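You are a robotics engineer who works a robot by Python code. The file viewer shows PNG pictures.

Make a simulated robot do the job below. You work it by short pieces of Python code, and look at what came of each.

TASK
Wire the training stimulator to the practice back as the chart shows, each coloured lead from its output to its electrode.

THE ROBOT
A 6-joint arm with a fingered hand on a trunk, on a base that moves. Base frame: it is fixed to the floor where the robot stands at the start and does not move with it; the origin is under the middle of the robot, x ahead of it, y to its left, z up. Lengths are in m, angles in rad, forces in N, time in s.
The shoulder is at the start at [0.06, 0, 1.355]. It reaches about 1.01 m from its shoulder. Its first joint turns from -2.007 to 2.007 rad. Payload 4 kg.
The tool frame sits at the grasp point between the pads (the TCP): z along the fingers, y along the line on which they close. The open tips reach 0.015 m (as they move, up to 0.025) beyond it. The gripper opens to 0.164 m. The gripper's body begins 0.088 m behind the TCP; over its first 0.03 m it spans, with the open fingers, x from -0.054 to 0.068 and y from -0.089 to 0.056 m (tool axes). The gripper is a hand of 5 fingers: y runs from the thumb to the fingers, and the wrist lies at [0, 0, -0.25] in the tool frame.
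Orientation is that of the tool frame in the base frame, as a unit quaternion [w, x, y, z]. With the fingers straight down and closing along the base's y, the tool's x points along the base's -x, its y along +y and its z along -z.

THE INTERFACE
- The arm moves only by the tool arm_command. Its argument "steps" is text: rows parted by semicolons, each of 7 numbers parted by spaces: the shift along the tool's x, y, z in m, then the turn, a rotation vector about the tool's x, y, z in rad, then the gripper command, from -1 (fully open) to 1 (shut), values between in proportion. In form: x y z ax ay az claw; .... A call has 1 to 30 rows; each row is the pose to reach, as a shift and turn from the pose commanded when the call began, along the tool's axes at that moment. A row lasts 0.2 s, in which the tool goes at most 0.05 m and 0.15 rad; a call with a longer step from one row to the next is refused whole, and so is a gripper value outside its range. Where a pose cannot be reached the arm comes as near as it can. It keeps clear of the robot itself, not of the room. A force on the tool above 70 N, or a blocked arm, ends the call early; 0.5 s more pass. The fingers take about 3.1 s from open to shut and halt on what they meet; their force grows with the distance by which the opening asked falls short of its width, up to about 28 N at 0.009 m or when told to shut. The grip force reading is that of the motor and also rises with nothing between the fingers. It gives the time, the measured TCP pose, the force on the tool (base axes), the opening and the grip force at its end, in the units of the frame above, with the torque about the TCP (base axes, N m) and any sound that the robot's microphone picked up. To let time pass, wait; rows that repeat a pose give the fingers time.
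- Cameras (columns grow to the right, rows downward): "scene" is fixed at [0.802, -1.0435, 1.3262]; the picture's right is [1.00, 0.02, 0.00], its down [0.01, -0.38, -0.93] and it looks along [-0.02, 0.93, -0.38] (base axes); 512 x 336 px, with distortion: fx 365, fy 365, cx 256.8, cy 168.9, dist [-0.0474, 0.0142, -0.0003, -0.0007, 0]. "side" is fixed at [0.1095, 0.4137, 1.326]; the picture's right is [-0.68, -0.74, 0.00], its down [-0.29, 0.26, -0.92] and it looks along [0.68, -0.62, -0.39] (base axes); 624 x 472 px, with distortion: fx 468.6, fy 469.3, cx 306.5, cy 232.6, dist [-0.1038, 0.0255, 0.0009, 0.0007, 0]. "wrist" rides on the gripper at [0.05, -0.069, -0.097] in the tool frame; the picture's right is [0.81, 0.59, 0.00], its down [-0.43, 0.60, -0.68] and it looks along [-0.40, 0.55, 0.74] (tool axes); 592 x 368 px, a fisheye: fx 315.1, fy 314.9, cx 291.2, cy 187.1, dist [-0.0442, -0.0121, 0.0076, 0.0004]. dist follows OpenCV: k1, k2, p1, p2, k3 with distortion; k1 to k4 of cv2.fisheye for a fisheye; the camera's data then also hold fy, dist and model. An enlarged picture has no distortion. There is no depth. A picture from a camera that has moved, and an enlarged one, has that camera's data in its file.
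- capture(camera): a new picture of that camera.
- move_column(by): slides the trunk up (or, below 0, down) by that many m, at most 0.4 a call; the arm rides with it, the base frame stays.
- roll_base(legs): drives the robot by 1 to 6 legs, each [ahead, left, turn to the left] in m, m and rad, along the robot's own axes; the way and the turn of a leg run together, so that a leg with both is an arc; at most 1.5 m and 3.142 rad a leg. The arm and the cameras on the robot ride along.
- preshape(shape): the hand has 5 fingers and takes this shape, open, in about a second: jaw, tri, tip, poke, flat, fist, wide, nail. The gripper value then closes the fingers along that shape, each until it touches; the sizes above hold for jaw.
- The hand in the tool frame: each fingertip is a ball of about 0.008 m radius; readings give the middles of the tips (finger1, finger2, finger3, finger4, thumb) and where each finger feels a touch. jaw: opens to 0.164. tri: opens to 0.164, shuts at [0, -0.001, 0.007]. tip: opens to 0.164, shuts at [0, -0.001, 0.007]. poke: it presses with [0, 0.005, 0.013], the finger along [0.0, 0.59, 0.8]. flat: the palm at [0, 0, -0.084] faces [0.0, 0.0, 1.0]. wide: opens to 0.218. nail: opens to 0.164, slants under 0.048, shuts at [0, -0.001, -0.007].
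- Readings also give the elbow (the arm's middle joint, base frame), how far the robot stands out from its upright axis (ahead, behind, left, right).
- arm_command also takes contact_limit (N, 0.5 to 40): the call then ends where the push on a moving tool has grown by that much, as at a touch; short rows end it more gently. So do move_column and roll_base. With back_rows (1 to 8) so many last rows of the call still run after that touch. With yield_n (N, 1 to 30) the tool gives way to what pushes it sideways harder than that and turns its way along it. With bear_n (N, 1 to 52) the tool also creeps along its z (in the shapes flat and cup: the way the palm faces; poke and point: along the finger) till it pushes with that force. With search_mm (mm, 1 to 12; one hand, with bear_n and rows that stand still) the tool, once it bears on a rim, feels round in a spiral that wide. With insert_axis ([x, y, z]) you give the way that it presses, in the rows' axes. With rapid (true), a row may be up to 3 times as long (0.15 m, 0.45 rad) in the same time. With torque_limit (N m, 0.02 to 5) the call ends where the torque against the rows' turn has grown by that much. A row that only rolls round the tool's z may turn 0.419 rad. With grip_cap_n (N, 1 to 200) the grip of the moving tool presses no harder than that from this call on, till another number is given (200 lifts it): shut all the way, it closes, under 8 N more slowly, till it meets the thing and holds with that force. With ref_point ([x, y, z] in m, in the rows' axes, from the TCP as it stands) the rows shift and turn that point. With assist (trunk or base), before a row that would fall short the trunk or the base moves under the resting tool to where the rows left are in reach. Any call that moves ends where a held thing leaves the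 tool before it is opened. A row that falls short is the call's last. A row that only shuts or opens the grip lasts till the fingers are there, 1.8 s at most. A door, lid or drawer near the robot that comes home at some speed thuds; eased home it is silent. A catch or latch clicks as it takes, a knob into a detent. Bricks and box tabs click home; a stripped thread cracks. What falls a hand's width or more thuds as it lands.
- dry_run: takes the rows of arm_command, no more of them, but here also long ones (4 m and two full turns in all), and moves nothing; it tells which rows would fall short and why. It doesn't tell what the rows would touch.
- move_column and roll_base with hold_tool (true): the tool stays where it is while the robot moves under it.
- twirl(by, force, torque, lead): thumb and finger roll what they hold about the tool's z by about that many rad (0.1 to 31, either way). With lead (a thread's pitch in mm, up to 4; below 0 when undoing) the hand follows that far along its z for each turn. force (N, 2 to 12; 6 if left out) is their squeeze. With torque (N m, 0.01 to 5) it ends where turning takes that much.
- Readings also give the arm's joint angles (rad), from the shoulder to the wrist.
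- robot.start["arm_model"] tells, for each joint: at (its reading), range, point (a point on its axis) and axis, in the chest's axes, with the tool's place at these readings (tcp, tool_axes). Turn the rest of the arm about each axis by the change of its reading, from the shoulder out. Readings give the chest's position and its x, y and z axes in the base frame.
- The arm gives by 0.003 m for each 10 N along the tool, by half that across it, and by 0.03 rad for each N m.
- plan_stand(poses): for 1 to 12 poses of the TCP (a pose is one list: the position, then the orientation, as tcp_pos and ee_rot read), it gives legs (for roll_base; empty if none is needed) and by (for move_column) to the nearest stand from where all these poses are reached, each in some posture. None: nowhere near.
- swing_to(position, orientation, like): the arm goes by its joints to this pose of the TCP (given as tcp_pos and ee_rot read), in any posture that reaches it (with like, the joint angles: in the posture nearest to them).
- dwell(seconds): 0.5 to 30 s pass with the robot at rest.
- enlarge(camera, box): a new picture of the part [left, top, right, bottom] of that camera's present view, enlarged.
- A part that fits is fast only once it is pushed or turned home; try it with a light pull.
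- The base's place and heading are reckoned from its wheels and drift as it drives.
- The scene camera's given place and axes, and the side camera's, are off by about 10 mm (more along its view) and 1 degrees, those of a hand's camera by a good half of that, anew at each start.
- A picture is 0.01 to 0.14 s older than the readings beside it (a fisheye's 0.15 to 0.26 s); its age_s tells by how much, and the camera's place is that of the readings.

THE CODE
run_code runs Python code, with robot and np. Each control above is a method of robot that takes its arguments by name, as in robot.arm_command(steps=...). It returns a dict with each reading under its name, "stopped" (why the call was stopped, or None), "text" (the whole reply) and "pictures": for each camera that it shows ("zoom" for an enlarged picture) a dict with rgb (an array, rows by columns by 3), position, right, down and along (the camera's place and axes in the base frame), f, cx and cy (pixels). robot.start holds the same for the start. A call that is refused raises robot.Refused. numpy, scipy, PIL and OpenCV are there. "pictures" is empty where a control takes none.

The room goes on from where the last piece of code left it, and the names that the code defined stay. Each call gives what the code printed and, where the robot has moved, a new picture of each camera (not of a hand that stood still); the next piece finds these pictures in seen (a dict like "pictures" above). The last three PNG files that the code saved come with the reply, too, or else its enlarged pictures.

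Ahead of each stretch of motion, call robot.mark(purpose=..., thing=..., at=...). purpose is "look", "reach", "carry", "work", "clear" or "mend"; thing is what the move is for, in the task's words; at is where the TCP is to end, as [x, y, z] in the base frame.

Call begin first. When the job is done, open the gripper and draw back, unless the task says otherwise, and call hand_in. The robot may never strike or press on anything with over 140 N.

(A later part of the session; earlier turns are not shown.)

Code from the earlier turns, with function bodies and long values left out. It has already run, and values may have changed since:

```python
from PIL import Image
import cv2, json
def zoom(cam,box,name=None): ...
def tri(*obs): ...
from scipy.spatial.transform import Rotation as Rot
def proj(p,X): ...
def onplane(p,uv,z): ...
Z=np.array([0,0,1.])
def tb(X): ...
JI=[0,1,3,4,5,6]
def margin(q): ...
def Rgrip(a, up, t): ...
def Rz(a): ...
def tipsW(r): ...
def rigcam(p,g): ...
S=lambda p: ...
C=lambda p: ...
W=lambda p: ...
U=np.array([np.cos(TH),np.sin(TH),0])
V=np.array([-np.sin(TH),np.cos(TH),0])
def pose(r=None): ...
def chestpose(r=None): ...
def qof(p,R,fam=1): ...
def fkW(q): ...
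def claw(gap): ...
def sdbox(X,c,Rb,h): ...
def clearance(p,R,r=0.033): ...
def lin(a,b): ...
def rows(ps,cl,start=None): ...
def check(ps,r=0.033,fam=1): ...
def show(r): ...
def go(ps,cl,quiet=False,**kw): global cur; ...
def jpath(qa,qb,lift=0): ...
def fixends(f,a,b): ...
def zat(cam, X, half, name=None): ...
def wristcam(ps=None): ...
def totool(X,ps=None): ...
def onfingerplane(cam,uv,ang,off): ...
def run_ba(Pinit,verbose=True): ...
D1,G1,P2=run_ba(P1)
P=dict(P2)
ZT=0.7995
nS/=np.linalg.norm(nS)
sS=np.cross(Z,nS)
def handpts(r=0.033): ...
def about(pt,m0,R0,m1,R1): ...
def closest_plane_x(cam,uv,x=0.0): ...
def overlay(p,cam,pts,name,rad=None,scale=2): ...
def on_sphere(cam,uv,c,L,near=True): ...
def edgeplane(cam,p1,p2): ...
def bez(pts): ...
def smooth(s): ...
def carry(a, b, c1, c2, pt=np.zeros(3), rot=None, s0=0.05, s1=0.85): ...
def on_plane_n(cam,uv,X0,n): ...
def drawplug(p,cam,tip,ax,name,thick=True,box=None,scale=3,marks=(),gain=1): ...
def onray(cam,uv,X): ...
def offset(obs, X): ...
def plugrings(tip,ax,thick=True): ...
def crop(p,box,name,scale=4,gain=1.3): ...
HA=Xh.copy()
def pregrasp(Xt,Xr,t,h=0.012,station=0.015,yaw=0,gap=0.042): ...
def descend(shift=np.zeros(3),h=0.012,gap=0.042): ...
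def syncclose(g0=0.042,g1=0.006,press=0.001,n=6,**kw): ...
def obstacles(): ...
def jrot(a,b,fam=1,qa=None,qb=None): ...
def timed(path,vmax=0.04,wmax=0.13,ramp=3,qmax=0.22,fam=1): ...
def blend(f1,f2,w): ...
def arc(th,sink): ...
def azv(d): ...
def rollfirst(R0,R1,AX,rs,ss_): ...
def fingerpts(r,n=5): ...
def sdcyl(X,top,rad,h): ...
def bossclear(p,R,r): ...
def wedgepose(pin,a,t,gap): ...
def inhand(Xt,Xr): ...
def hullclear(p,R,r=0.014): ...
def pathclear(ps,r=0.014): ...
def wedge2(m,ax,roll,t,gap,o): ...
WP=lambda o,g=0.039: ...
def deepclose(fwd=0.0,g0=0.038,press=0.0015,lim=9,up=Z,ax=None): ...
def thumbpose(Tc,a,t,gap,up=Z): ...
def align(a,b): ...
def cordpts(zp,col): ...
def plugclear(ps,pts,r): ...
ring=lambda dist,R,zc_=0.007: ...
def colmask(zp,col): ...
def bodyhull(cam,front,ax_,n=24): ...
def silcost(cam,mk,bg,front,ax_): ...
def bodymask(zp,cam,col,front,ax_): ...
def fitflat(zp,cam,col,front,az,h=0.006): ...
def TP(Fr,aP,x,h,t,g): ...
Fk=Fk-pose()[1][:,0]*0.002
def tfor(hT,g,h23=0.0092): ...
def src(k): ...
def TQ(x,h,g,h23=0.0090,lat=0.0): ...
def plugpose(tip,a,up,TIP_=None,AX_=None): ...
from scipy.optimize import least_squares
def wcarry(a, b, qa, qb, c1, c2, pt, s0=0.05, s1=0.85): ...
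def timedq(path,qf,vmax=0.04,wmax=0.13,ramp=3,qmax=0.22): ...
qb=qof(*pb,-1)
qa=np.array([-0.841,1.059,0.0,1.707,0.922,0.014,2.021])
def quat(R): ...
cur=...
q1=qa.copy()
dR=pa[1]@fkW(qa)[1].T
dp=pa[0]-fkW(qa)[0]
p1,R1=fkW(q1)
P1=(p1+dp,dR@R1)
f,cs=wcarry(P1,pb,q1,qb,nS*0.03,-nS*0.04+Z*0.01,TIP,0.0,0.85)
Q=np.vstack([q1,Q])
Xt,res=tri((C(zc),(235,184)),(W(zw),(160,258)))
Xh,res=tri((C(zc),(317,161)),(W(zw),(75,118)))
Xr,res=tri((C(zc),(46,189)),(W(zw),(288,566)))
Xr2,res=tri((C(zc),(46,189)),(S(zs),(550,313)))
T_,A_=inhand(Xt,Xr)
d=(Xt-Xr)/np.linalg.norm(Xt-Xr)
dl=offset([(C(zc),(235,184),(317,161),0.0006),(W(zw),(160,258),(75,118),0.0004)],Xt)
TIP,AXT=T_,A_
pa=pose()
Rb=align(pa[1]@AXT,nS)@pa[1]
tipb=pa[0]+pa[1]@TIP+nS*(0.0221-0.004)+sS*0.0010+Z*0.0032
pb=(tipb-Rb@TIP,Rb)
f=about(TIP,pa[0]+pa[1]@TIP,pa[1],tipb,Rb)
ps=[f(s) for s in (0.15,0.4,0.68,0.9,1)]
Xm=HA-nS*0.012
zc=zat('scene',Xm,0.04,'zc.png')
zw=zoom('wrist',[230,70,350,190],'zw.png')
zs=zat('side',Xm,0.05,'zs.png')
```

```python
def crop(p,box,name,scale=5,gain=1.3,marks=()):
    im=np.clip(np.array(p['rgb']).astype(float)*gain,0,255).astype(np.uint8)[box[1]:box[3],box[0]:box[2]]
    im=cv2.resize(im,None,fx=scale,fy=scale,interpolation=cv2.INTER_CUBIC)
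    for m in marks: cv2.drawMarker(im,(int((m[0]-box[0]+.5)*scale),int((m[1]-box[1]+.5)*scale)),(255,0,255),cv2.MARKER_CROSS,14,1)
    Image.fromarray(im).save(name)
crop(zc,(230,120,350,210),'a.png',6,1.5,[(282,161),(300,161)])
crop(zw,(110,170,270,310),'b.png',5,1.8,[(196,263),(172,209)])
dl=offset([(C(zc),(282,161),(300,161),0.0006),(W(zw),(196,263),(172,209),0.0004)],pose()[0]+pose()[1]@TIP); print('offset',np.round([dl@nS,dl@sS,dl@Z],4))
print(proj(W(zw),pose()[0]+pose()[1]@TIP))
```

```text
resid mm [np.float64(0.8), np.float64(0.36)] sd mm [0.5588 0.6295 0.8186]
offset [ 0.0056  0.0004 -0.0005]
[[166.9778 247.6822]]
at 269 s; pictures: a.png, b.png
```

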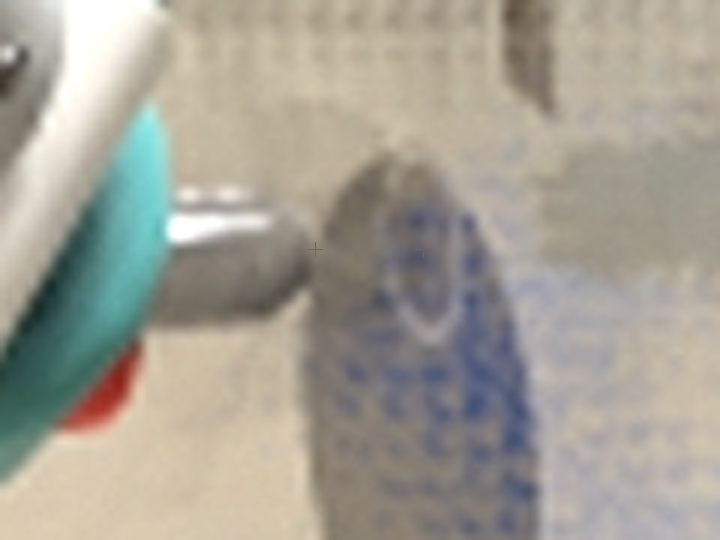

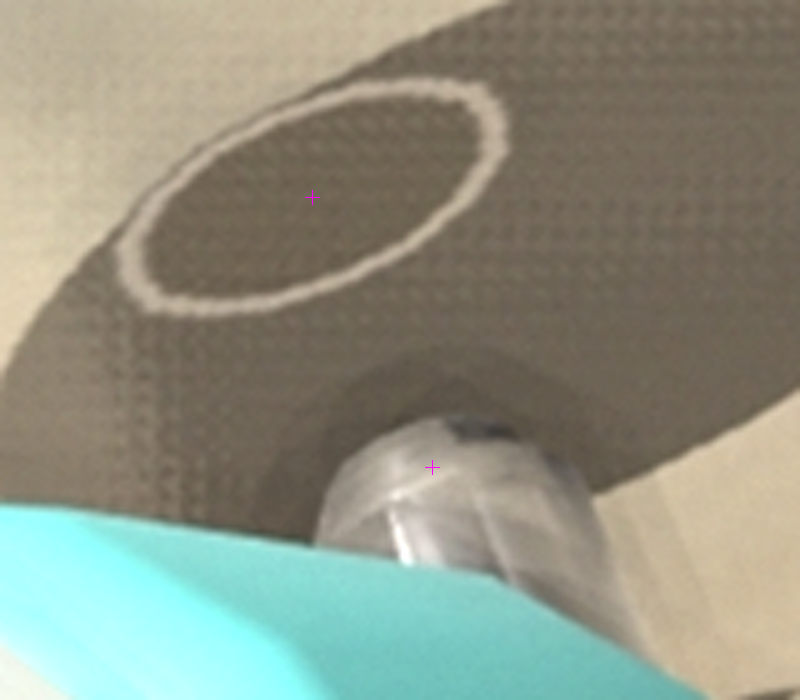

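```python
def pinover(p,cam,uv,huv,X,ax,name,box,scale,gain=1.5,thick=True,hn=None,hr=0.0035):
    T0=onray(cam,uv,X); H0=onray(cam,huv,X); hn=ax if hn is None else hn
    im=np.clip(np.array(p['rgb']).astype(float)*gain,0,255).astype(np.uint8)[box[1]:box[3],box[0]:box[2]]
    im=cv2.resize(im,None,fx=scale,fy=scale,interpolation=cv2.INTER_CUBIC)
    T=lambda X:((proj(cam,X)-[box[0],box[1]]+.5)*scale).astype(np.int32)
    for k,part in enumerate(plugrings(T0,ax,thick)[:2]):
        cv2.polylines(im,[cv2.convexHull(T(np.vstack(part)))],True,(255,255,0),1)
    e1=np.cross(hn,[.3,.5,.8]);e1/=np.linalg.norm(e1);e2=np.cross(hn,e1);an=np.linspace(0,2*np.pi,41)
    cv2.polylines(im,[T(H0+hr*(np.outer(np.cos(an),e1)+np.outer(np.sin(an),e2)))],True,(255,0,255),1)
    Image.fromarray(im).save(name)
X=pose()[0]+pose()[1]@TIP
pinover(zc,C(zc),(278.5,162),(300,161.5),X,nS,'a.png',(230,120,350,210),6)
pinover(zw,W(zw),(197,259),(172,209),X,nS,'b.png',(110,170,310,370),4,1.8)
dl=offset([(C(zc),(278.5,162),(300,161.5),0.0006),(W(zw),(197,259),(172,209),0.0004)],X); print('offset',np.round([dl@nS,dl@sS,dl@Z],4))
```

```text
resid mm [np.float64(0.04), np.float64(0.02)] sd mm [0.5588 0.6295 0.8187]
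offset [ 0.0058  0.0007 -0.0008]
at 269 s; pictures: a.png, b.png
```

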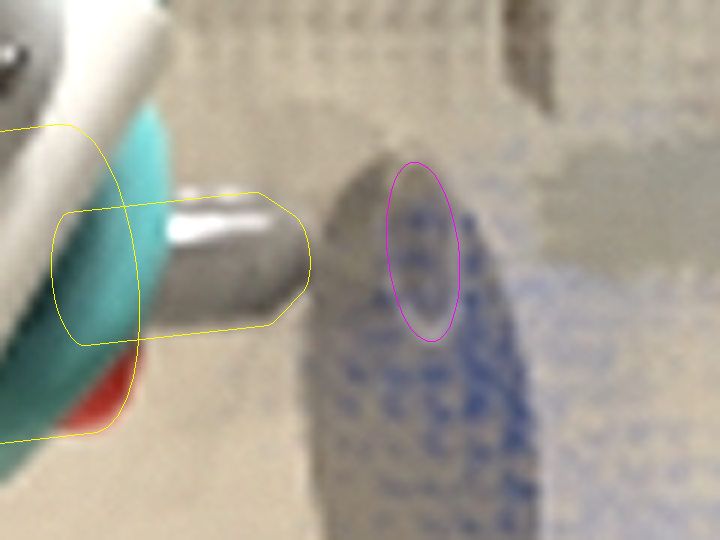

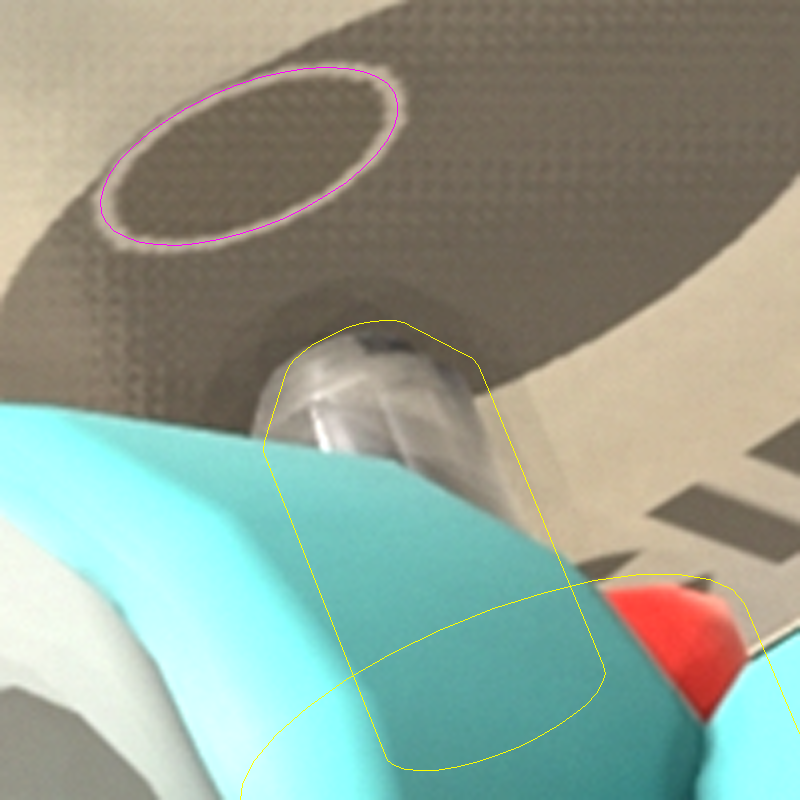

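```python
p0,R0=pose(); off=sS*0.0004-Z*0.0005
robot.mark(purpose='work',thing='red lead, thick pin into output A',at=list(map(float,p0+nS*0.015)))
ps=[(p0+off+nS*d,R0) for d in (0.002,0.0045,0.0065,0.0085,0.0105,0.012,0.0135,0.015)]
r=go(ps,1.0,contact_limit=5)
d=pose()[0]-p0; print('moved',np.round([d@nS,d@sS,d@Z],4),'F',np.round([np.array(cur['ft_force'])@x for x in (nS,sS,Z)],1))
zc=zat('scene',Xm,0.04,'zc.png'); zw=zoom('wrist',[230,90,410,270],'zw.png'); zs=zat('side',Xm,0.05,'zs.png')
```

```text
time: 270.5
tcp_pos: [0.9511, 0.1596, 0.8578]
ee_rot: [-0.327, 0.741, -0.536, 0.239]
ft_force: [-1.9, -0.1, -0.5]
wrist_torque: [-0.03, -0.03, 0.01]
finger_gap: 0.0252
grip_force: 9.1
shape: jaw
fingertips: [[0.0104, -0.0037, 0.0028], [0.0112, 0.0111, 0.0023], [-0.0106, 0.0115, 0.0036], [-0.0102, -0.0032, 0.0011], [0.0004, -0.0137, 0.0017]]
touch: [[0.0062, -0.0025, 0.0028], [0.006, 0.0083, 0.0024], [-0.0057, 0.0084, 0.0019], [-0.0071, -0.0015, 0.0039], -]
joint angles: [-0.831, 1.356, 0.0, 1.422, 0.78, -0.543, 2.794]
elbow: [0.6498, -0.0327, 1.3943]
joints allow a turn about the tool's z of: [0.175, -5.76]
trunk travel left (down, up): [-0.883, 0.107]
robot x, y, heading: [0.3492, -0.2908, -0.01]
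stands out: [0.619, 0.328, 0.505, 0.308]
chest position: [0.3525, -0.2877, 1.353]
chest axes: [[1.0, -0.0074, -0.0013], [0.0074, 1.0, -0.0026], [0.0013, 0.0026, 1.0]]
stopped in row 7: the force on the tool changed by as much as was asked; the commanded pose now lies on the row's line, as far along as the tool got
moved [ 0.0097  0.0009 -0.0002] F [-1.8  0.5 -0.5]
at 270 s; pictures: scene, wrist, side, zc.png, zw.png, zs.png
```

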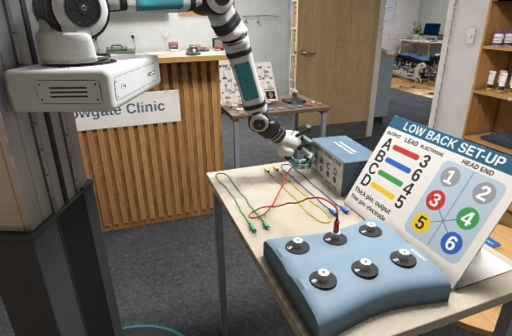

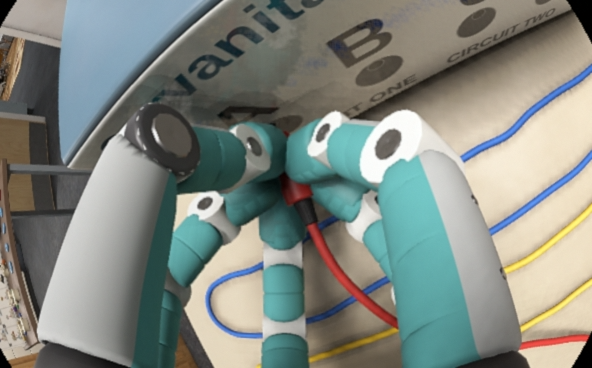

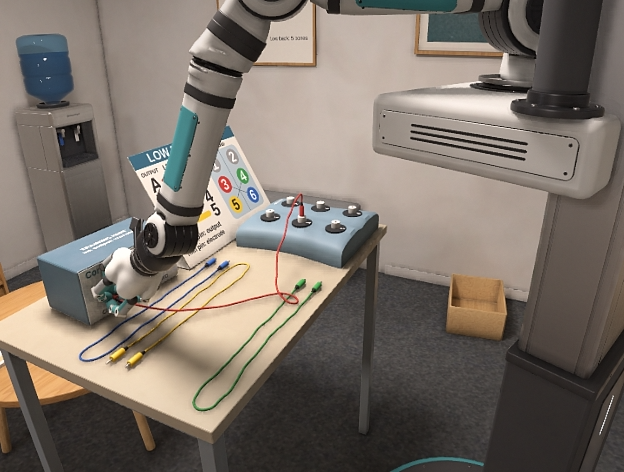

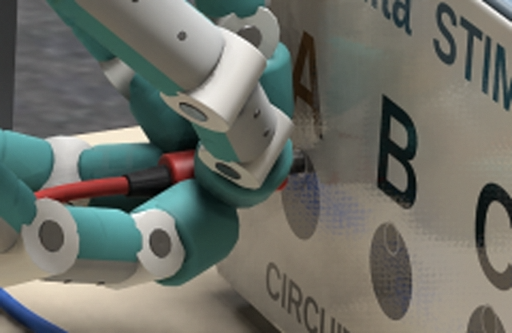

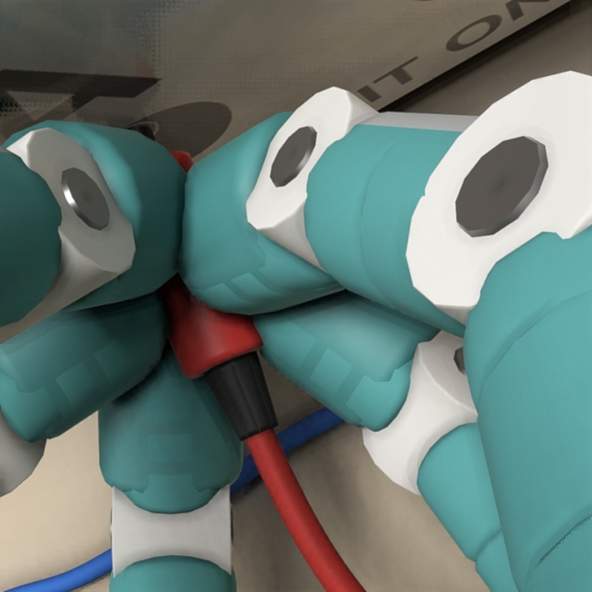

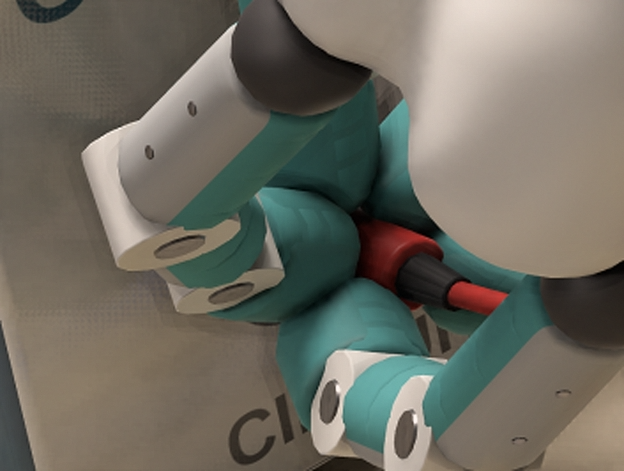

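```python
p1,R1=pose()
ps=[(p1+nS*d,R1) for d in (0.0005,0.002,0.0035,0.005,0.0065,0.008,0.0095,0.011)]
r=go(ps,1.0,contact_limit=12,grip_cap_n=13)
d=pose()[0]-p0; print('moved',np.round([d@nS,d@sS,d@Z],4),'F',np.round([np.array(cur['ft_force'])@x for x in (nS,sS,Z)],1))
zc=zat('scene',Xm,0.04,'zc.png'); zw=zoom('wrist',[230,90,410,270],'zw.png'); zs=zat('side',Xm,0.05,'zs.png')
```

```text
time: 272.6
tcp_pos: [0.9578, 0.1613, 0.8588]
ee_rot: [-0.324, 0.741, -0.537, 0.238]
ft_force: [-6.8, -3.4, 0.3]
wrist_torque: [-0.04, 0.03, 0.01]
finger_gap: 0.0253
grip_force: 12.4
shape: jaw
fingertips: [[0.0092, -0.0029, 0.0004], [0.0112, 0.0092, 0.0033], [-0.0114, 0.0102, 0.0032], [-0.0102, -0.003, 0.0008], [0.0005, -0.0118, 0.0017]]
touch: [[0.006, -0.0013, 0.0033], [0.0063, 0.0083, 0.0022], [-0.0055, 0.0078, 0.0029], [-0.0062, -0.0004, 0.0015], -]
joint angles: [-0.824, 1.363, 0.0, 1.395, 0.798, -0.522, 2.765]
elbow: [0.6516, -0.0334, 1.3909]
joints allow a turn about the tool's z of: [0.175, -5.76]
trunk travel left (down, up): [-0.883, 0.107]
robot x, y, heading: [0.3492, -0.2908, -0.01]
stands out: [0.626, 0.328, 0.508, 0.308]
chest position: [0.3524, -0.2883, 1.3535]
chest axes: [[1.0, -0.0073, -0.0007], [0.0073, 1.0, -0.0024], [0.0007, 0.0024, 1.0]]
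heard: snap
moved [0.0166 0.0006 0.0008] F [-7.5 -1.3  0.3]
at 273 s; pictures: scene, wrist, side, zc.png, zw.png, zs.png
```

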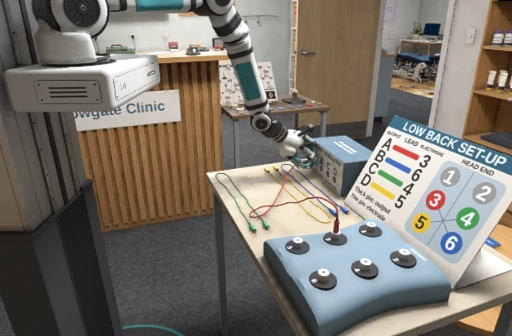

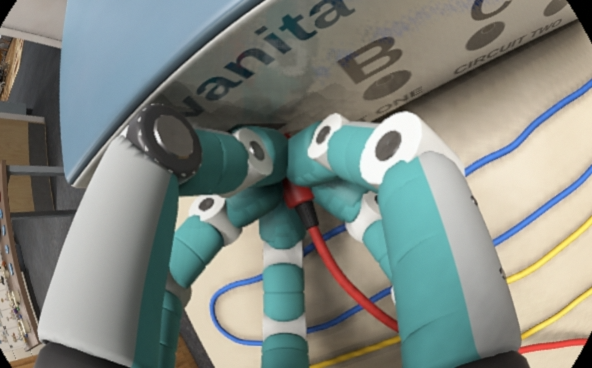

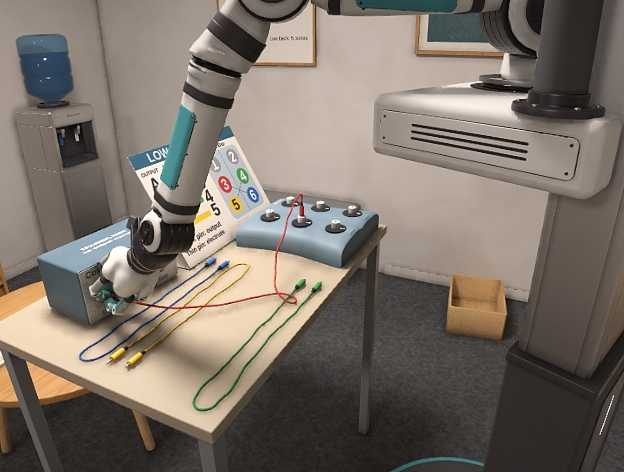

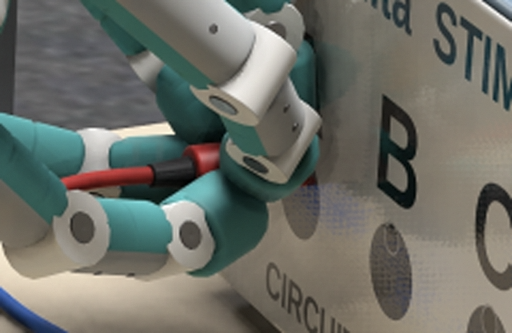

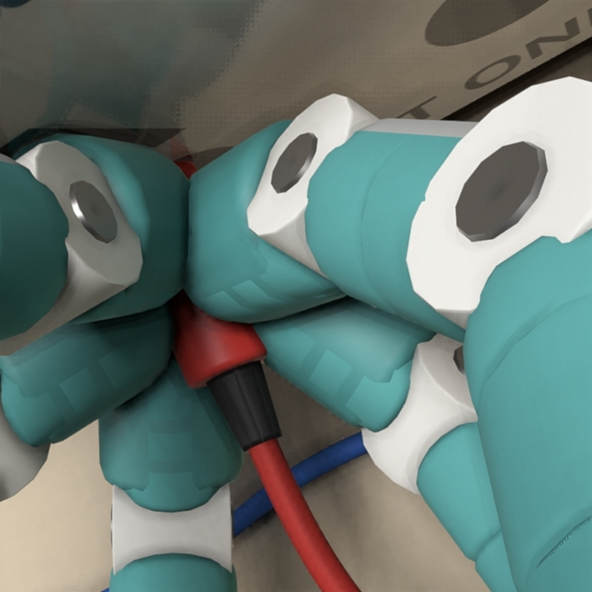

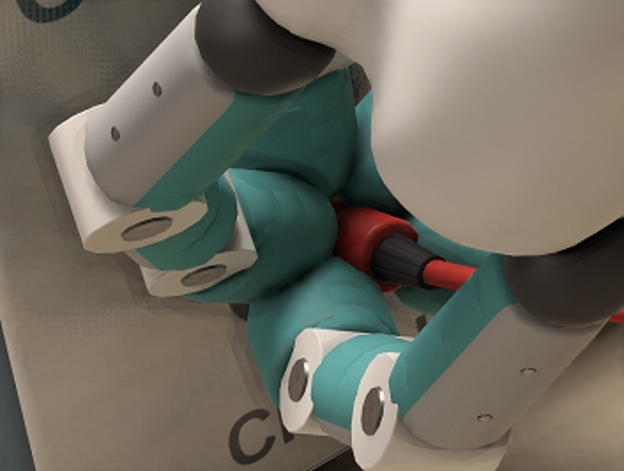

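```python
p2,R2=pose()
ps=[(p2-nS*d,R2) for d in (0.002,0.004,0.0055,0.0068,0.0068,0.0068)]
r=go(ps,1.0,contact_limit=11.5)
d=pose()[0]-p0; print('moved',np.round([d@nS,d@sS,d@Z],4),'F',np.round([np.array(cur['ft_force'])@x for x in (nS,sS,Z)],1))
zc=zat('scene',Xm,0.04,'zc.png')
```

```text
time: 274.1
tcp_pos: [0.9568, 0.1605, 0.8584]
ee_rot: [-0.327, 0.741, -0.536, 0.239]
ft_force: [2.4, 2.4, 0.5]
mean force: [1.4, 1.94, 0.1]
wrist_torque: [0.02, -0.03, 0.04]
finger_gap: 0.026
grip_force: 13.2
shape: jaw
fingertips: [[0.0092, -0.0042, 0.0007], [0.0112, 0.0092, 0.0033], [-0.0114, 0.0102, 0.0032], [-0.0099, -0.0041, 0.0016], [0.0, -0.0117, 0.0021]]
touch: [[0.0062, -0.0025, 0.0021], [0.0053, 0.0081, 0.0016], [-0.0064, 0.0069, 0.0016], [-0.006, -0.0024, 0.0033], -]
joint angles: [-0.824, 1.361, 0.0, 1.407, 0.78, -0.536, 2.784]
elbow: [0.653, -0.0363, 1.3899]
joints allow a turn about the tool's z of: [0.175, -5.76]
trunk travel left (down, up): [-0.883, 0.107]
robot x, y, heading: [0.3493, -0.2908, -0.01]
stands out: [0.625, 0.328, 0.506, 0.308]
chest position: [0.3539, -0.2871, 1.3539]
chest axes: [[1.0, -0.0073, -0.0016], [0.0073, 1.0, -0.0029], [0.0017, 0.0029, 1.0]]
moved [0.0154 0.0002 0.0004] F [3.  1.6 0.5]
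at 274 s; pictures: scene, wrist, side, zc.png
```

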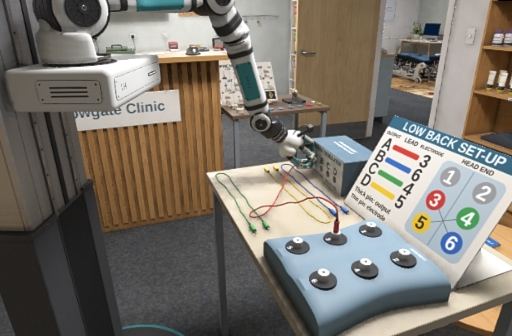

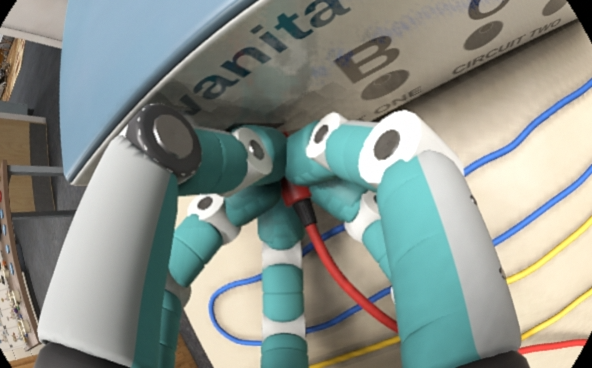

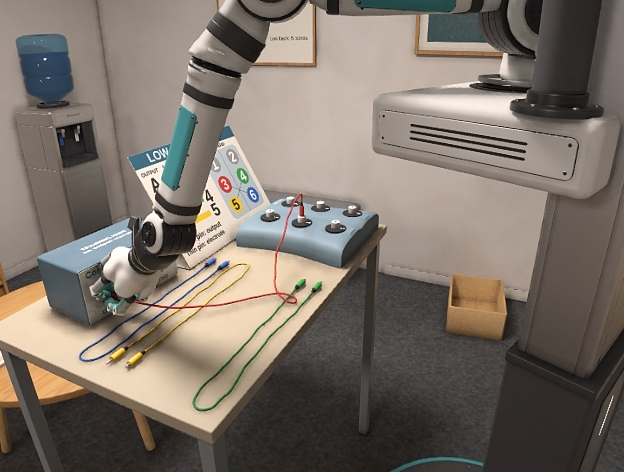

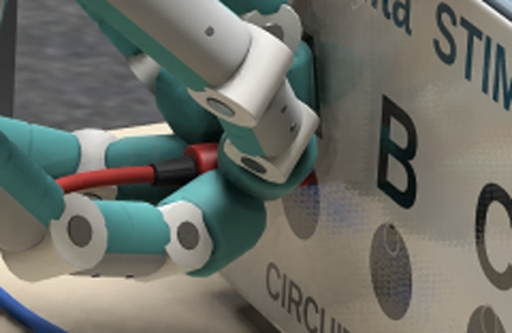

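```python
print([k for k in P])
TIPn=np.array([0.001,-0.019,0.027]); AXn=np.array([0,-0.707,0.707])
def show(name,ps):
    s=name.ljust(14)
    for fam in (1,-1):
        q=qof(*ps,fam); s+='  %s m%.2f'%(q[JI].round(2),margin(q).min()) if q is not None else ' none'
    print(s,hullclear(*ps,0.025 if 'E' not in name and 'out' not in name else 0.013))
for nm in ('Bn','Bk','Gn','Gk','Yn','Yk'):
    if nm+'_t' not in P: continue
    t_,r_=P[nm+'_t'],P[nm+'_r']; a=(t_-r_); a[2]=0; a/=np.linalg.norm(a)
    print(nm,tb(t_).round(3),tb(r_).round(3),'az %.0f'%(np.degrees(np.arctan2(a@V,a@U))%360))
    c=t_-a*(0.002 if nm[1]=='n' else 0.009); c[2]=ZT+0.017
    show(' t7',thumbpose(c,a,7,0.034))
    m=t_-a*0.036; m[2]=ZT+0.012; R=Rgrip(a,Z,np.radians(48)); show(' t48',(m-R@np.array([0,0.0172,0.005]),R))
for e in ('E6','E4','E5'):
    for az in (180,200,215,232,250,270):
        show('%s up%d'%(e,az),plugpose(P[e]-Z*0.0135,-Z,azv(az),TIPn,AXn))
for h in 'BCD': show('out'+h,plugpose(P['hole'+h]+nS*0.009,nS,Z))
print(obstacles()['chart'])
```

```text
['E1', 'E3', 'E5', 'E2', 'E4', 'E6', 'discA', 'discB', 'discC', 'discD', 'holeA', 'holeB', 'holeC', 'holeD', 'stTR', 'stTL', 'stBR', 'stBL', 'stTLb', 'stTRb', 'Bk_t', 'Bk_r', 'Bn_t', 'Bn_r', 'Rk_t', 'Rk_r', 'Rn_t', 'Rn_r', 'Gk_t', 'Gk_r', 'Gn_t', 'Gn_r', 'Yk_t', 'Yk_r', 'Yn_t', 'Yn_r', 'tabC', 'chTL', 'chBL', 'ch3', 'ch4', 'ch5', 'ch6', 'ch2', 'ch1']
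Bn [ 0.879 -0.508  0.007] [ 0.879 -0.457  0.007] az 270
 t7             [-0.33  1.36  1.22 -0.22  0.57 -1.43] m0.85  [-0.33  1.36  1.22  2.92 -0.57  1.71] m-0.06 {'table': 0.0042}
 t48            [-0.59  1.6   0.93 -0.96  1.09 -0.68] m0.32  [-0.59  1.6   0.93  2.18 -1.09  2.46] m0.32 {'table': 0.0001}
Bk [ 0.917 -0.504  0.007] [ 0.917 -0.457  0.007] az 270
 t7             [-0.35  1.45  1.01 -0.19  0.68 -1.45] m0.73  [-0.35  1.45  1.01  2.95 -0.68  1.69] m-0.09 {'table': 0.0042, 'chart': -0.0092, 'stim': 0.0079}
 t48            [-0.58  1.74  0.62 -0.9   1.19 -0.83] m0.23  [-0.58  1.74  0.62  2.24 -1.19  2.31] m0.23 {'table': 0.0001, 'chart': -0.009, 'stim': -0.0138}
Gn [ 0.633 -0.506  0.007] [ 0.634 -0.455  0.007] az 269
 t7             [-0.3   1.12  2.07 -1.96  0.13  0.33] m0.50  [-0.3   1.12  2.07  1.19 -0.13 -2.81] m0.19 {'table': 0.0042}
 t48            [-0.73  1.33  1.84 -1.23  0.83  0.03] m0.59  [-0.73  1.33  1.84  1.91 -0.83 -3.11] m-0.11 {'table': 0.0001}
Gk [ 0.67  -0.498  0.007] [ 0.672 -0.453  0.007] az 268
 t7             [-0.35  1.13  1.96 -1.19  0.13 -0.39] m0.60  [-0.35  1.13  1.96  1.95 -0.13  2.75] m0.25 {'table': 0.0042}
 t48            [-0.71  1.34  1.72 -1.15  0.86 -0.09] m0.55  [-0.71  1.34  1.72  1.99 -0.86  3.05] m-0.05 {'table': 0.0001}
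Yn [ 0.852 -0.087  0.007] [ 0.852 -0.138  0.007] az 90
 t7             [-0.83  1.44  1.03  0.19  0.62  1.86] m0.79  [-0.83  1.44  1.03 -2.95 -0.62 -1.28] m-0.09 {'table': 0.0042}
 t48            [-0.59  1.53  1.09  1.3   0.86  0.69] m0.56  [-0.59  1.53  1.09 -1.84 -0.86 -2.45] m0.55 {'table': 0.0001}
Yk [ 0.814 -0.092  0.007] [ 0.815 -0.139  0.007] az 91
 t7             [-0.84  1.35  1.24  0.23  0.51  1.81] m0.91  [-0.84  1.35  1.24 -2.91 -0.51 -1.33] m-0.05 {'table': 0.0042}
 t48            [-0.59  1.47  1.26  1.39  0.84  0.55] m0.58  [-0.59  1.47  1.26 -1.75 -0.84 -2.59] m0.41 {'table': 0.0001}
E6 up180        [ 0.68  1.11  1.9   1.95  0.73 -2.97] m0.03  [ 0.68  1.11  1.9  -1.19 -0.73  0.17] m0.67 {'E6': -0.0024, 'D6': 0.0135}
E6 up200        [ 0.72  1.16  1.71  1.42  0.79 -2.76] m0.25  [ 0.72  1.16  1.71 -1.72 -0.79  0.38] m0.62 {'E6': -0.0024, 'D6': 0.0135}
E6 up215        [ 0.72  1.22  1.54  1.1   0.91 -2.65] m0.35  [ 0.72  1.22  1.54 -2.04 -0.91  0.49] m0.51 {'E6': -0.0024, 'D6': 0.0135}
E6 up232        [ 0.69  1.3   1.32  0.83  1.08 -2.6 ] m0.33  [ 0.69  1.3   1.32 -2.31 -1.08  0.54] m0.33 {'E6': -0.0024, 'D6': 0.0135}
E6 up250        [ 0.64  1.4   1.08  0.62  1.28 -2.62] m0.13  [ 0.64  1.4   1.08 -2.53 -1.28  0.52] m0.13 {'E6': -0.0024, 'D6': 0.0135}
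E6 up270        [ 0.57  1.54  0.78  0.42  1.51 -2.71] m-0.10  [ 0.57  1.54  0.78 -2.72 -1.51  0.44] m-0.10 {'E6': -0.0024, 'D6': 0.0135}
E4 up180        [ 0.51  1.16  1.73  2.    0.65 -2.81] m0.20  [ 0.51  1.16  1.73 -1.14 -0.65  0.34] m0.76 {'E4': -0.0024, 'E6': 0.0067, 'D4': 0.0135, 'back': 0.0146}
E4 up200        [ 0.56  1.22  1.52  1.44  0.76 -2.58] m0.43  [ 0.56  1.22  1.52 -1.7  -0.76  0.57] m0.65 {'E4': -0.0024, 'D4': 0.0135, 'back': 0.0146}
E4 up215        [ 0.57  1.3   1.33  1.12  0.91 -2.47] m0.50  [ 0.57  1.3   1.33 -2.02 -0.91  0.67] m0.50 {'E4': -0.0024, 'D4': 0.0135, 'back': 0.0146}
E4 up232        [ 0.56  1.41  1.06  0.86  1.13 -2.42] m0.29  [ 0.56  1.41  1.06 -2.29 -1.13  0.72] m0.29 {'E4': -0.0024, 'D4': 0.0135, 'back': 0.0146}
E4 up250        [ 0.53  1.6   0.66  0.66  1.41 -2.42] m0.00  [ 0.53  1.6   0.66 -2.49 -1.41  0.72] m0.00 {'E4': -0.0024, 'D4': 0.0135, 'back': 0.0146}
E4 up270       none none {'E4': -0.0024, 'D4': 0.0135, 'back': 0.0146}
E5 up180        [0.5  1.08 2.15 2.32 0.85 3.04] m-0.04  [ 0.5   1.08  2.15 -0.82 -0.85 -0.1 ] m0.41 {'E5': -0.0024, 'D5': 0.0135, 'back': 0.0141}
E5 up200        [ 0.58  1.1   2.01  1.79  0.78 -3.09] m-0.08  [ 0.58  1.1   2.01 -1.35 -0.78  0.06] m0.56 {'E5': -0.0024, 'D5': 0.0135, 'back': 0.0141}
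E5 up215        [ 0.59  1.12  1.87  1.41  0.8  -2.93] m0.07  [ 0.59  1.12  1.87 -1.74 -0.8   0.21] m0.61 {'E5': -0.0024, 'D5': 0.0135, 'back': 0.0141}
E5 up232        [ 0.58  1.17  1.7   1.05  0.9  -2.8 ] m0.20  [ 0.58  1.17  1.7  -2.09 -0.9   0.34] m0.51 {'E5': -0.0024, 'D5': 0.0135, 'back': 0.0141}
E5 up250        [ 0.53  1.23  1.51  0.77  1.04 -2.75] m0.25  [ 0.53  1.23  1.51 -2.37 -1.04  0.39] m0.37 {'E5': -0.0024, 'D5': 0.0135, 'back': 0.0141}
E5 up270        [ 0.46  1.31  1.31  0.53  1.22 -2.78] m0.20  [ 0.46  1.31  1.31 -2.61 -1.22  0.36] m0.20 {'E5': -0.0024, 'D5': 0.0135, 'back': 0.0141}
outB            [-0.74  1.32  1.52 -2.56  0.57 -0.22] m0.30  [-0.74  1.32  1.52  0.58 -0.57  2.92] m0.08 {'stim': 0.0029}
outC            [-0.65  1.3   1.58 -2.72  0.6  -0.14] m0.15  [-0.65  1.3   1.58  0.42 -0.6   3.  ] m-0.00 {'stim': 0.003}
outD            [-0.55  1.29  1.63 -2.86  0.62 -0.08] m0.00  [-0.55  1.29  1.63  0.28 -0.62  3.06] m-0.06 {'stim': 0.0031}
(array([ 1.1833, -0.2252,  0.9342]), array([[ 0.4596, -0.3675, -0.8073],
       [ 0.1876,  0.93  , -0.319 ],
       [ 0.8681,  0.    ,  0.4964]]), array([0.1501, 0.21  , 0.002 ]))
at 274 s; pictures: none, as the robot has not moved
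```

```python
print('red Fk',tb(Fk).round(4))
def frontof(nm):
    t_,r_=P[nm+'_t'],P[nm+'_r']; a=(t_-r_); a[2]=0; a/=np.linalg.norm(a)
    F=t_-a*(0.0135 if nm[1]=='n' else 0.009); F[2]=ZT+0.006
    return F,np.degrees(np.arctan2(a@V,a@U))%360
Fy,azy=frontof('Yk'); Fn,azn=frontof('Yn')
Xm=(Fy+Fn)/2-V*0.01
zs=zat('side',Xm,0.06,'zs.png'); zc=zat('scene',Xm,0.06,'zc.png')
for z_,c_ in ((zs,S(zs)),(zc,C(zc))):
    fitflat(z_,c_,'yellow',Fy,azy); fitflat(z_,c_,'yellow',Fn,azn)
print(tb(Fy),tb(Fn))
drawplug(zs,S(zs),Fy+azv(azy)*0.009,azv(azy),'a.png',scale=1.5)
```

```text
red Fk [ 0.7444 -0.0755  0.006 ]
yellow front [ 0.812  -0.1055  0.006 ] az 99.7 cost 257 of 6742
yellow front [ 0.8532 -0.1008  0.006 ] az 90.8 cost 254 of 6799
yellow front [ 0.8154 -0.1026  0.006 ] az 83.7 cost 55 of 2179
yellow front [ 0.8531 -0.0986  0.006 ] az 83.7 cost 44 of 2060
[ 0.8139 -0.1005  0.006 ] [ 0.8521 -0.1003  0.006 ]
at 274 s; pictures: zs.png, zc.png, a.png
```

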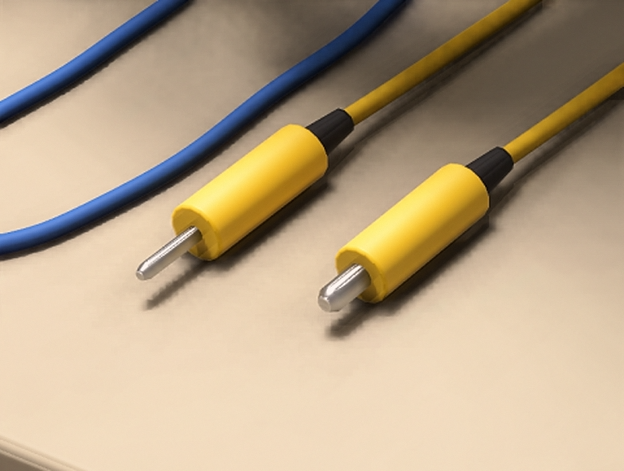

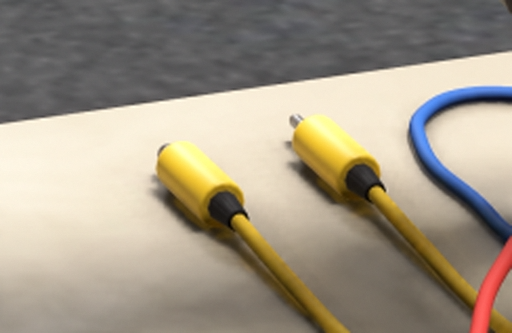

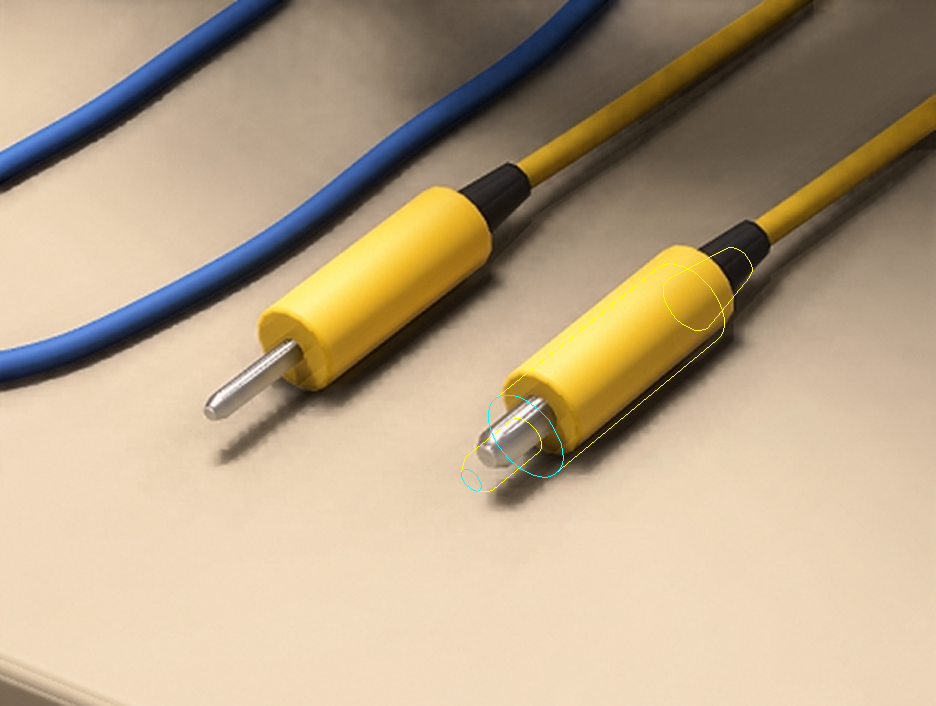

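```python
Ykr,e=tri((S(zs),(508,156)),(C(zc),(239,220))); print(tb(Ykr).round(4),e)
Ynr,e=tri((S(zs),(349,118)),(C(zc),(376,193))); print(tb(Ynr).round(4),e)
Ynt,e=tri((S(zs),(143,275)),(C(zc),(294,120))); print(tb(Ynt).round(4),e,np.linalg.norm(Ynt-Ynr))
Ykt=onplane(S(zs),(326,303),Ynt[2]); print(tb(Ykt).round(4),np.linalg.norm(Ykt-Ykr))
azof=lambda d:np.degrees(np.arctan2(d@V,d@U))%360
print(azof(Ykt-Ykr),azof(Ynt-Ynr))
aP=azv(azof(Ykt-Ykr)); Fy=Ykt-aP*0.009; Fy[2]=ZT+0.006
G0=0.025
pb=TP(Fy,aP,-0.0005,0.031,14,G0); print(qof(*pb,1).round(2),hullclear(*pb,0.0205))
# release
pa=pose(); Ra=pa[1]
rel=[(0.0005,0,0.0235),(0.004,0,0.027),(0.009,0.001,0.032),(0.014,0.005,0.037),(0.018,0.014,0.040),(0.021,0.026,0.040)]
ps=[(pa[0]-nS*b-Ra[:,2]*z,Ra) for b,z,g in rel]
print([hullclear(*x,0.008+g/2) for x,(b,z,g) in zip(ps,rel)])
p1=ps[-1]; q1=qof(*p1,-1); qb=qof(*pb,1); print(q1.round(2),qb.round(2))
```

```text
[ 0.8151 -0.1427  0.0067] [4.7227955497697206e-05, 4.72279554976165e-05]
[ 0.8525 -0.1387  0.0066] [1.3311728756878236e-05, 1.3311728756987868e-05]
[ 0.8521 -0.0872  0.0063] [0.00015892881278763463, 0.00015892881278749027] 0.05153338973952628
[ 0.8149 -0.0957  0.0063] 0.04694119514562451
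90.14049353010715 90.3932310219211
[-0.79  1.31  0.    1.31  0.51  0.47  1.52] {'table': 0.0148}
[{'stim': -0.0055}, {'stim': -0.0031}, {'stim': 0.0012}, {'stim': 0.0076}, {}, {}]
[-0.86  1.27  0.    1.58  0.74 -0.6   2.87] [-0.79  1.31  0.    1.31  0.51  0.47  1.52]
at 274 s; pictures: none, as the robot has not moved
```

```python
from scipy.interpolate import CubicSpline
def xpath(a,b,qa,qb,c1,c2,pt,s0=0.05,s1=0.85,vmax=0.04,wmax=0.135,qmax=0.25,r0=2,r1=3):
    # like wcarry, but a pass through the straight wrist falls in the middle of one row
    A=a[0]+a[1]@pt; B=b[0]+b[1]@pt; fb=bez([A,A+c1,B+c2,B]); cross=qa[5]*qb[5]<0
    uu=np.linspace(0,1,401); wr=np.ones_like(uu)
    if cross:
        u0=qa[5]/(qa[5]-qb[5]); wr=1-0.7*np.exp(-((uu-u0)*abs(qa[5]-qb[5])/0.09)**2)
    ur=np.r_[0,np.cumsum(wr[1:])]; ur/=ur[-1]
    def raw(s):
        u=np.clip((s-s0)/(s1-s0),0,1); u=0.5*smooth(u)+0.5*u
        q=qa+(qb-qa)*np.interp(u,uu,ur); q[5]=qa[5]+(qb[5]-qa[5])*u; X=fb(s)
        def res(x):
            q_=q.copy(); q_[[0,1,3]]=x; p,R=fkW(q_); return p+R@pt-X
        q[[0,1,3]]=least_squares(res,q[[0,1,3]]).x
        return q
    ss=np.linspace(0,1,61); cs=CubicSpline(ss,np.array([raw(s) for s in ss])); path=fixends(lambda s:fkW(cs(s)),a,b)
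    ss=np.linspace(0,1,301); ps=[path(s) for s in ss]; qs=cs(ss); dq=np.abs(np.diff(qs,axis=0)).max(1)
    d=[max(np.linalg.norm(y[0]-x[0])/vmax,Rot.from_matrix(x[1].T@y[1]).magnitude()/wmax,z/qmax) for x,y,z in zip(ps[:-1],ps[1:],dq)]
    cum=np.r_[0,np.cumsum(d)]+1e-9*ss
    def steps(L,ra,rb):
        n=1
        while True:
            w=np.array([min(1,(i+1)/(ra+1),(n-i)/(rb+1)) for i in range(n)])
            if w.sum()>=L: return w/w.sum()*L
            n+=1
    if cross:
        i=np.argmin(np.abs(qs[:,5])); c=cum[i]; w=np.r_[steps(c-0.5,r0,0),1,steps(cum[-1]-c-0.5,0,r1)]
    else: w=steps(cum[-1],r0,r1)
    sl=np.interp(np.cumsum(w),cum,ss)
    return [path(s) for s in sl],cs(sl)
rel=[(0.0,0,0.0235),(0.0045,0,0.027),(0.010,0.001,0.032),(0.015,0.005,0.037),(0.019,0.014,0.040),(0.022,0.028,0.040)]
ps0=[(pa[0]-nS*b-Ra[:,2]*z,Ra) for b,z,g in rel]
p1=ps0[-1]; q1=qof(*p1,-1)
ps1,Q=xpath(p1,pb,q1,qb,-Ra[:,2]*0.06,Z*0.07,np.zeros(3),0.05,0.88,vmax=0.03,r0=0)
for (p,R),q in zip(ps1,Q): print(tb(p).round(3),q[JI].round(2),hullclear(p,R,0.026))
print(len(ps1)+len(ps0))
```

```text
[ 0.891 -0.196  0.09 ] [-0.87  1.2   1.66  0.73 -0.55  2.8 ] {}
[ 0.881 -0.191  0.095] [-0.86  1.16  1.69  0.71 -0.47  2.7 ] {}
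[ 0.873 -0.187  0.098] [-0.85  1.13  1.7   0.69 -0.39  2.58] {}
[ 0.866 -0.182  0.099] [-0.84  1.11  1.71  0.67 -0.32  2.47] {}
[ 0.86  -0.177  0.1  ] [-0.84  1.09  1.7   0.65 -0.24  2.36] {}
[ 0.854 -0.172  0.099] [-0.83  1.09  1.69  0.64 -0.16  2.25] {}
[ 0.848 -0.166  0.098] [-0.82  1.08  1.67  0.62 -0.07  2.15] {}
[ 0.839 -0.157  0.094] [-0.81  1.09  1.63  0.61  0.07  2.07] {}
[ 0.834 -0.151  0.09 ] [-0.8   1.11  1.59  0.59  0.15  1.97] {}
[ 0.83  -0.147  0.086] [-0.79  1.12  1.56  0.57  0.22  1.88] {}
[ 0.826 -0.142  0.081] [-0.79  1.15  1.52  0.56  0.29  1.78] {}
[ 0.823 -0.137  0.074] [-0.79  1.18  1.47  0.54  0.36  1.68] {}
[ 0.819 -0.133  0.065] [-0.79  1.21  1.41  0.52  0.43  1.59] {}
[ 0.817 -0.129  0.053] [-0.79  1.26  1.36  0.51  0.47  1.52] {}
[ 0.815 -0.127  0.04 ] [-0.79  1.29  1.33  0.51  0.47  1.52] {}
[ 0.815 -0.127  0.033] [-0.79  1.31  1.31  0.51  0.47  1.52] {'table': 0.0137}
22
at 274 s; pictures: none, as the robot has not moved
```

```python
rel=[(0.0,0,0,0.0235),(0.0045,0,0,0.027),(0.010,0.001,0,0.032),(0.015,0.005,0.001,0.037),(0.019,0.012,0.006,0.040),(0.021,0.022,0.016,0.040)]
ps0=[(pa[0]-nS*b-Ra[:,2]*z+Z*h,Ra) for b,z,h,g in rel]
p1=ps0[-1]; q1=qof(*p1,-1)
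ps1,Q=xpath(p1,pb,q1,qb,-Ra[:,2]*0.04+Z*0.03,Z*0.07,np.zeros(3),0.05,0.88,vmax=0.03,r0=0)
cl=[claw(x[3]) for x in rel]+[claw(0.040 if i<6 else 0.035 if i<8 else 0.030 if i<10 else G0) for i in range(len(ps1))]
print(Q[:,5].round(2),[round(tb(p)[2],3) for p,R in ps1])
robot.mark(purpose='clear',thing='red lead, thick plug in output A',at=list(map(float,p1[0])))
r=go(ps0+ps1,cl)
Xm=Fy-aP*0.012
print(np.array([tb(x) for x in tipsW(cur)]).round(4))
zs=zat('side',Xm+Z*0.008,0.05,'zs.png'); zc=zat('scene',HA-nS*0.03,0.07,'zc.png'); zw=zoom('wrist',[230,90,410,270],'zw.png')
```

```text
[-0.54 -0.46 -0.38 -0.31 -0.23 -0.15 -0.07  0.07  0.15  0.22  0.29  0.36  0.43  0.47  0.47  0.47] [np.float64(0.106), np.float64(0.112), np.float64(0.115), np.float64(0.116), np.float64(0.115), np.float64(0.114), np.float64(0.111), np.float64(0.105), np.float64(0.1), np.float64(0.094), np.float64(0.087), np.float64(0.078), np.float64(0.067), np.float64(0.054), np.float64(0.04), np.float64(0.033)]
time: 278.9
tcp_pos: [0.8032, 0.1787, 0.8323]
ee_rot: [-0.119, 0.975, 0.186, -0.023]
ft_force: [0.6, 0.7, 0.3]
wrist_torque: [-0.04, 0.0, -0.01]
finger_gap: 0.0261
grip_force: 0.0
shape: jaw
fingertips: [[0.0201, -0.0067, 0.0058], [0.0122, 0.0158, 0.0063], [-0.0129, 0.017, 0.0064], [-0.0186, -0.0058, 0.0064], [0.0003, -0.0213, 0.0058]]
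joint angles: [-0.791, 1.307, 0.0, 1.319, 0.515, 0.471, 1.518]
elbow: [0.6583, -0.0413, 1.4104]
joints allow a turn about the tool's z of: [1.396, -4.538]
trunk travel left (down, up): [-0.883, 0.107]
robot x, y, heading: [0.3492, -0.2908, -0.01]
stands out: [0.529, 0.328, 0.558, 0.308]
chest position: [0.3535, -0.2873, 1.3539]
chest axes: [[1.0, -0.0073, -0.0014], [0.0073, 1.0, -0.0027], [0.0014, 0.0027, 1.0]]
[[ 0.8328 -0.1211  0.0288]
 [ 0.8249 -0.1428  0.0229]
 [ 0.7998 -0.144   0.0225]
 [ 0.7941 -0.1219  0.028 ]
 [ 0.8129 -0.1069  0.0323]]
at 279 s; pictures: scene, wrist, side, zs.png, zc.png, zw.png
```

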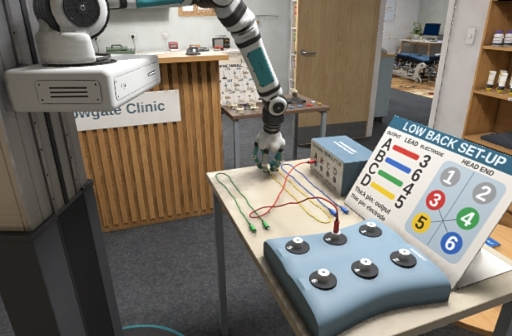

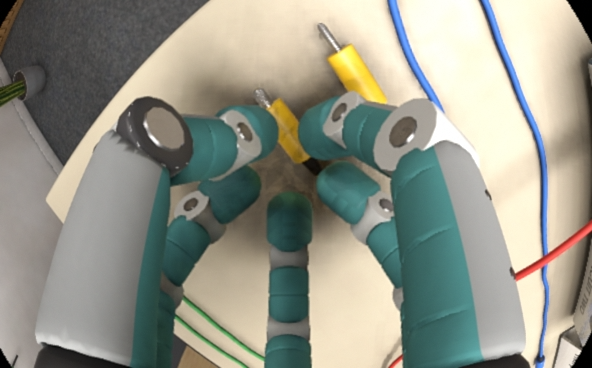

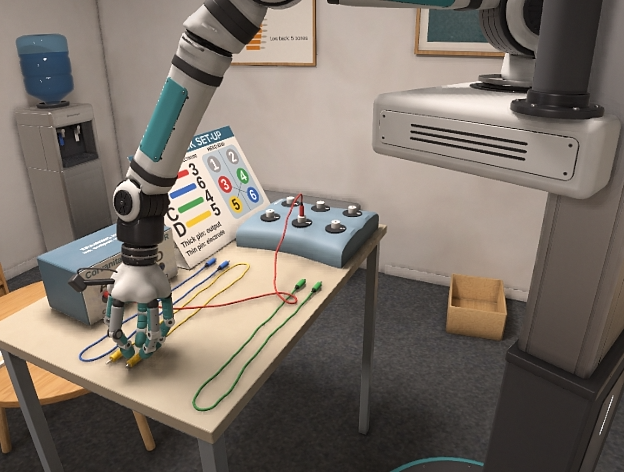

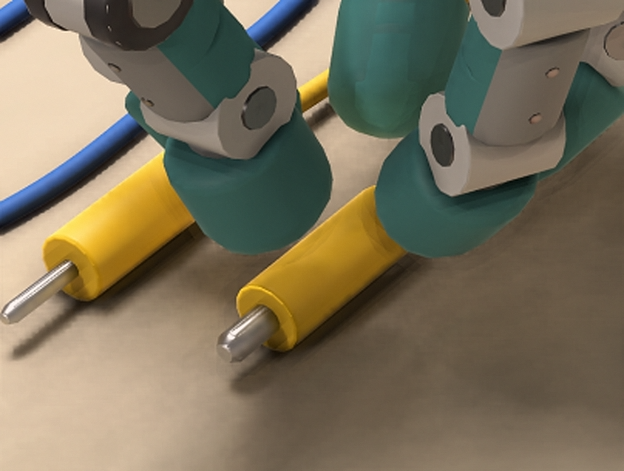

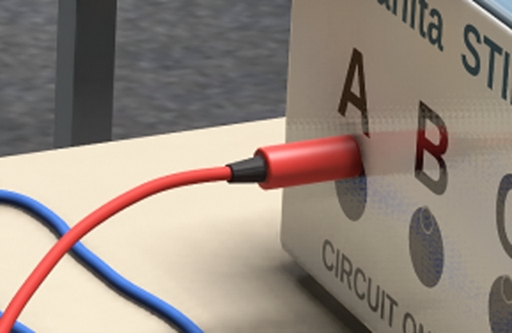

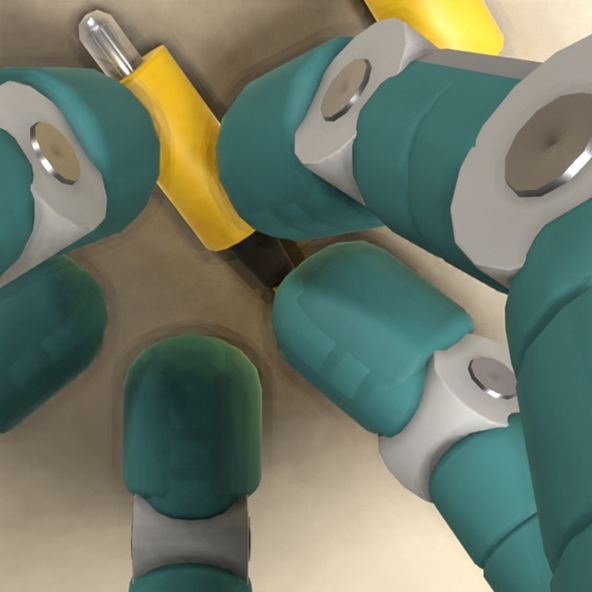

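```python
Fw,azw=fitflat(zw,W(zw),'yellow',Fy,90.1)
Tw=onplane(W(zw),(92,16),ZT+0.006); print('tip wrist',tb(Tw).round(4),'front from tip',tb(Tw-aP*0.009).round(4),'fixed',tb(Fy).round(4))
drawplug(zw,W(zw),Fw+azv(azw)*0.009,azv(azw),'a.png',scale=1.5)
print(D1['wrist'])
```

```text
yellow front [ 0.8178 -0.1029  0.006 ] az 91.3 cost 209 of 10852
tip wrist [ 0.818 -0.094  0.006] front from tip [ 0.8181 -0.103   0.006 ] fixed [ 0.815  -0.1047  0.006 ]
[ 0.0026 -0.0008  0.011   0.0135 -0.0079 -0.0045]
at 279 s; pictures: a.png
```

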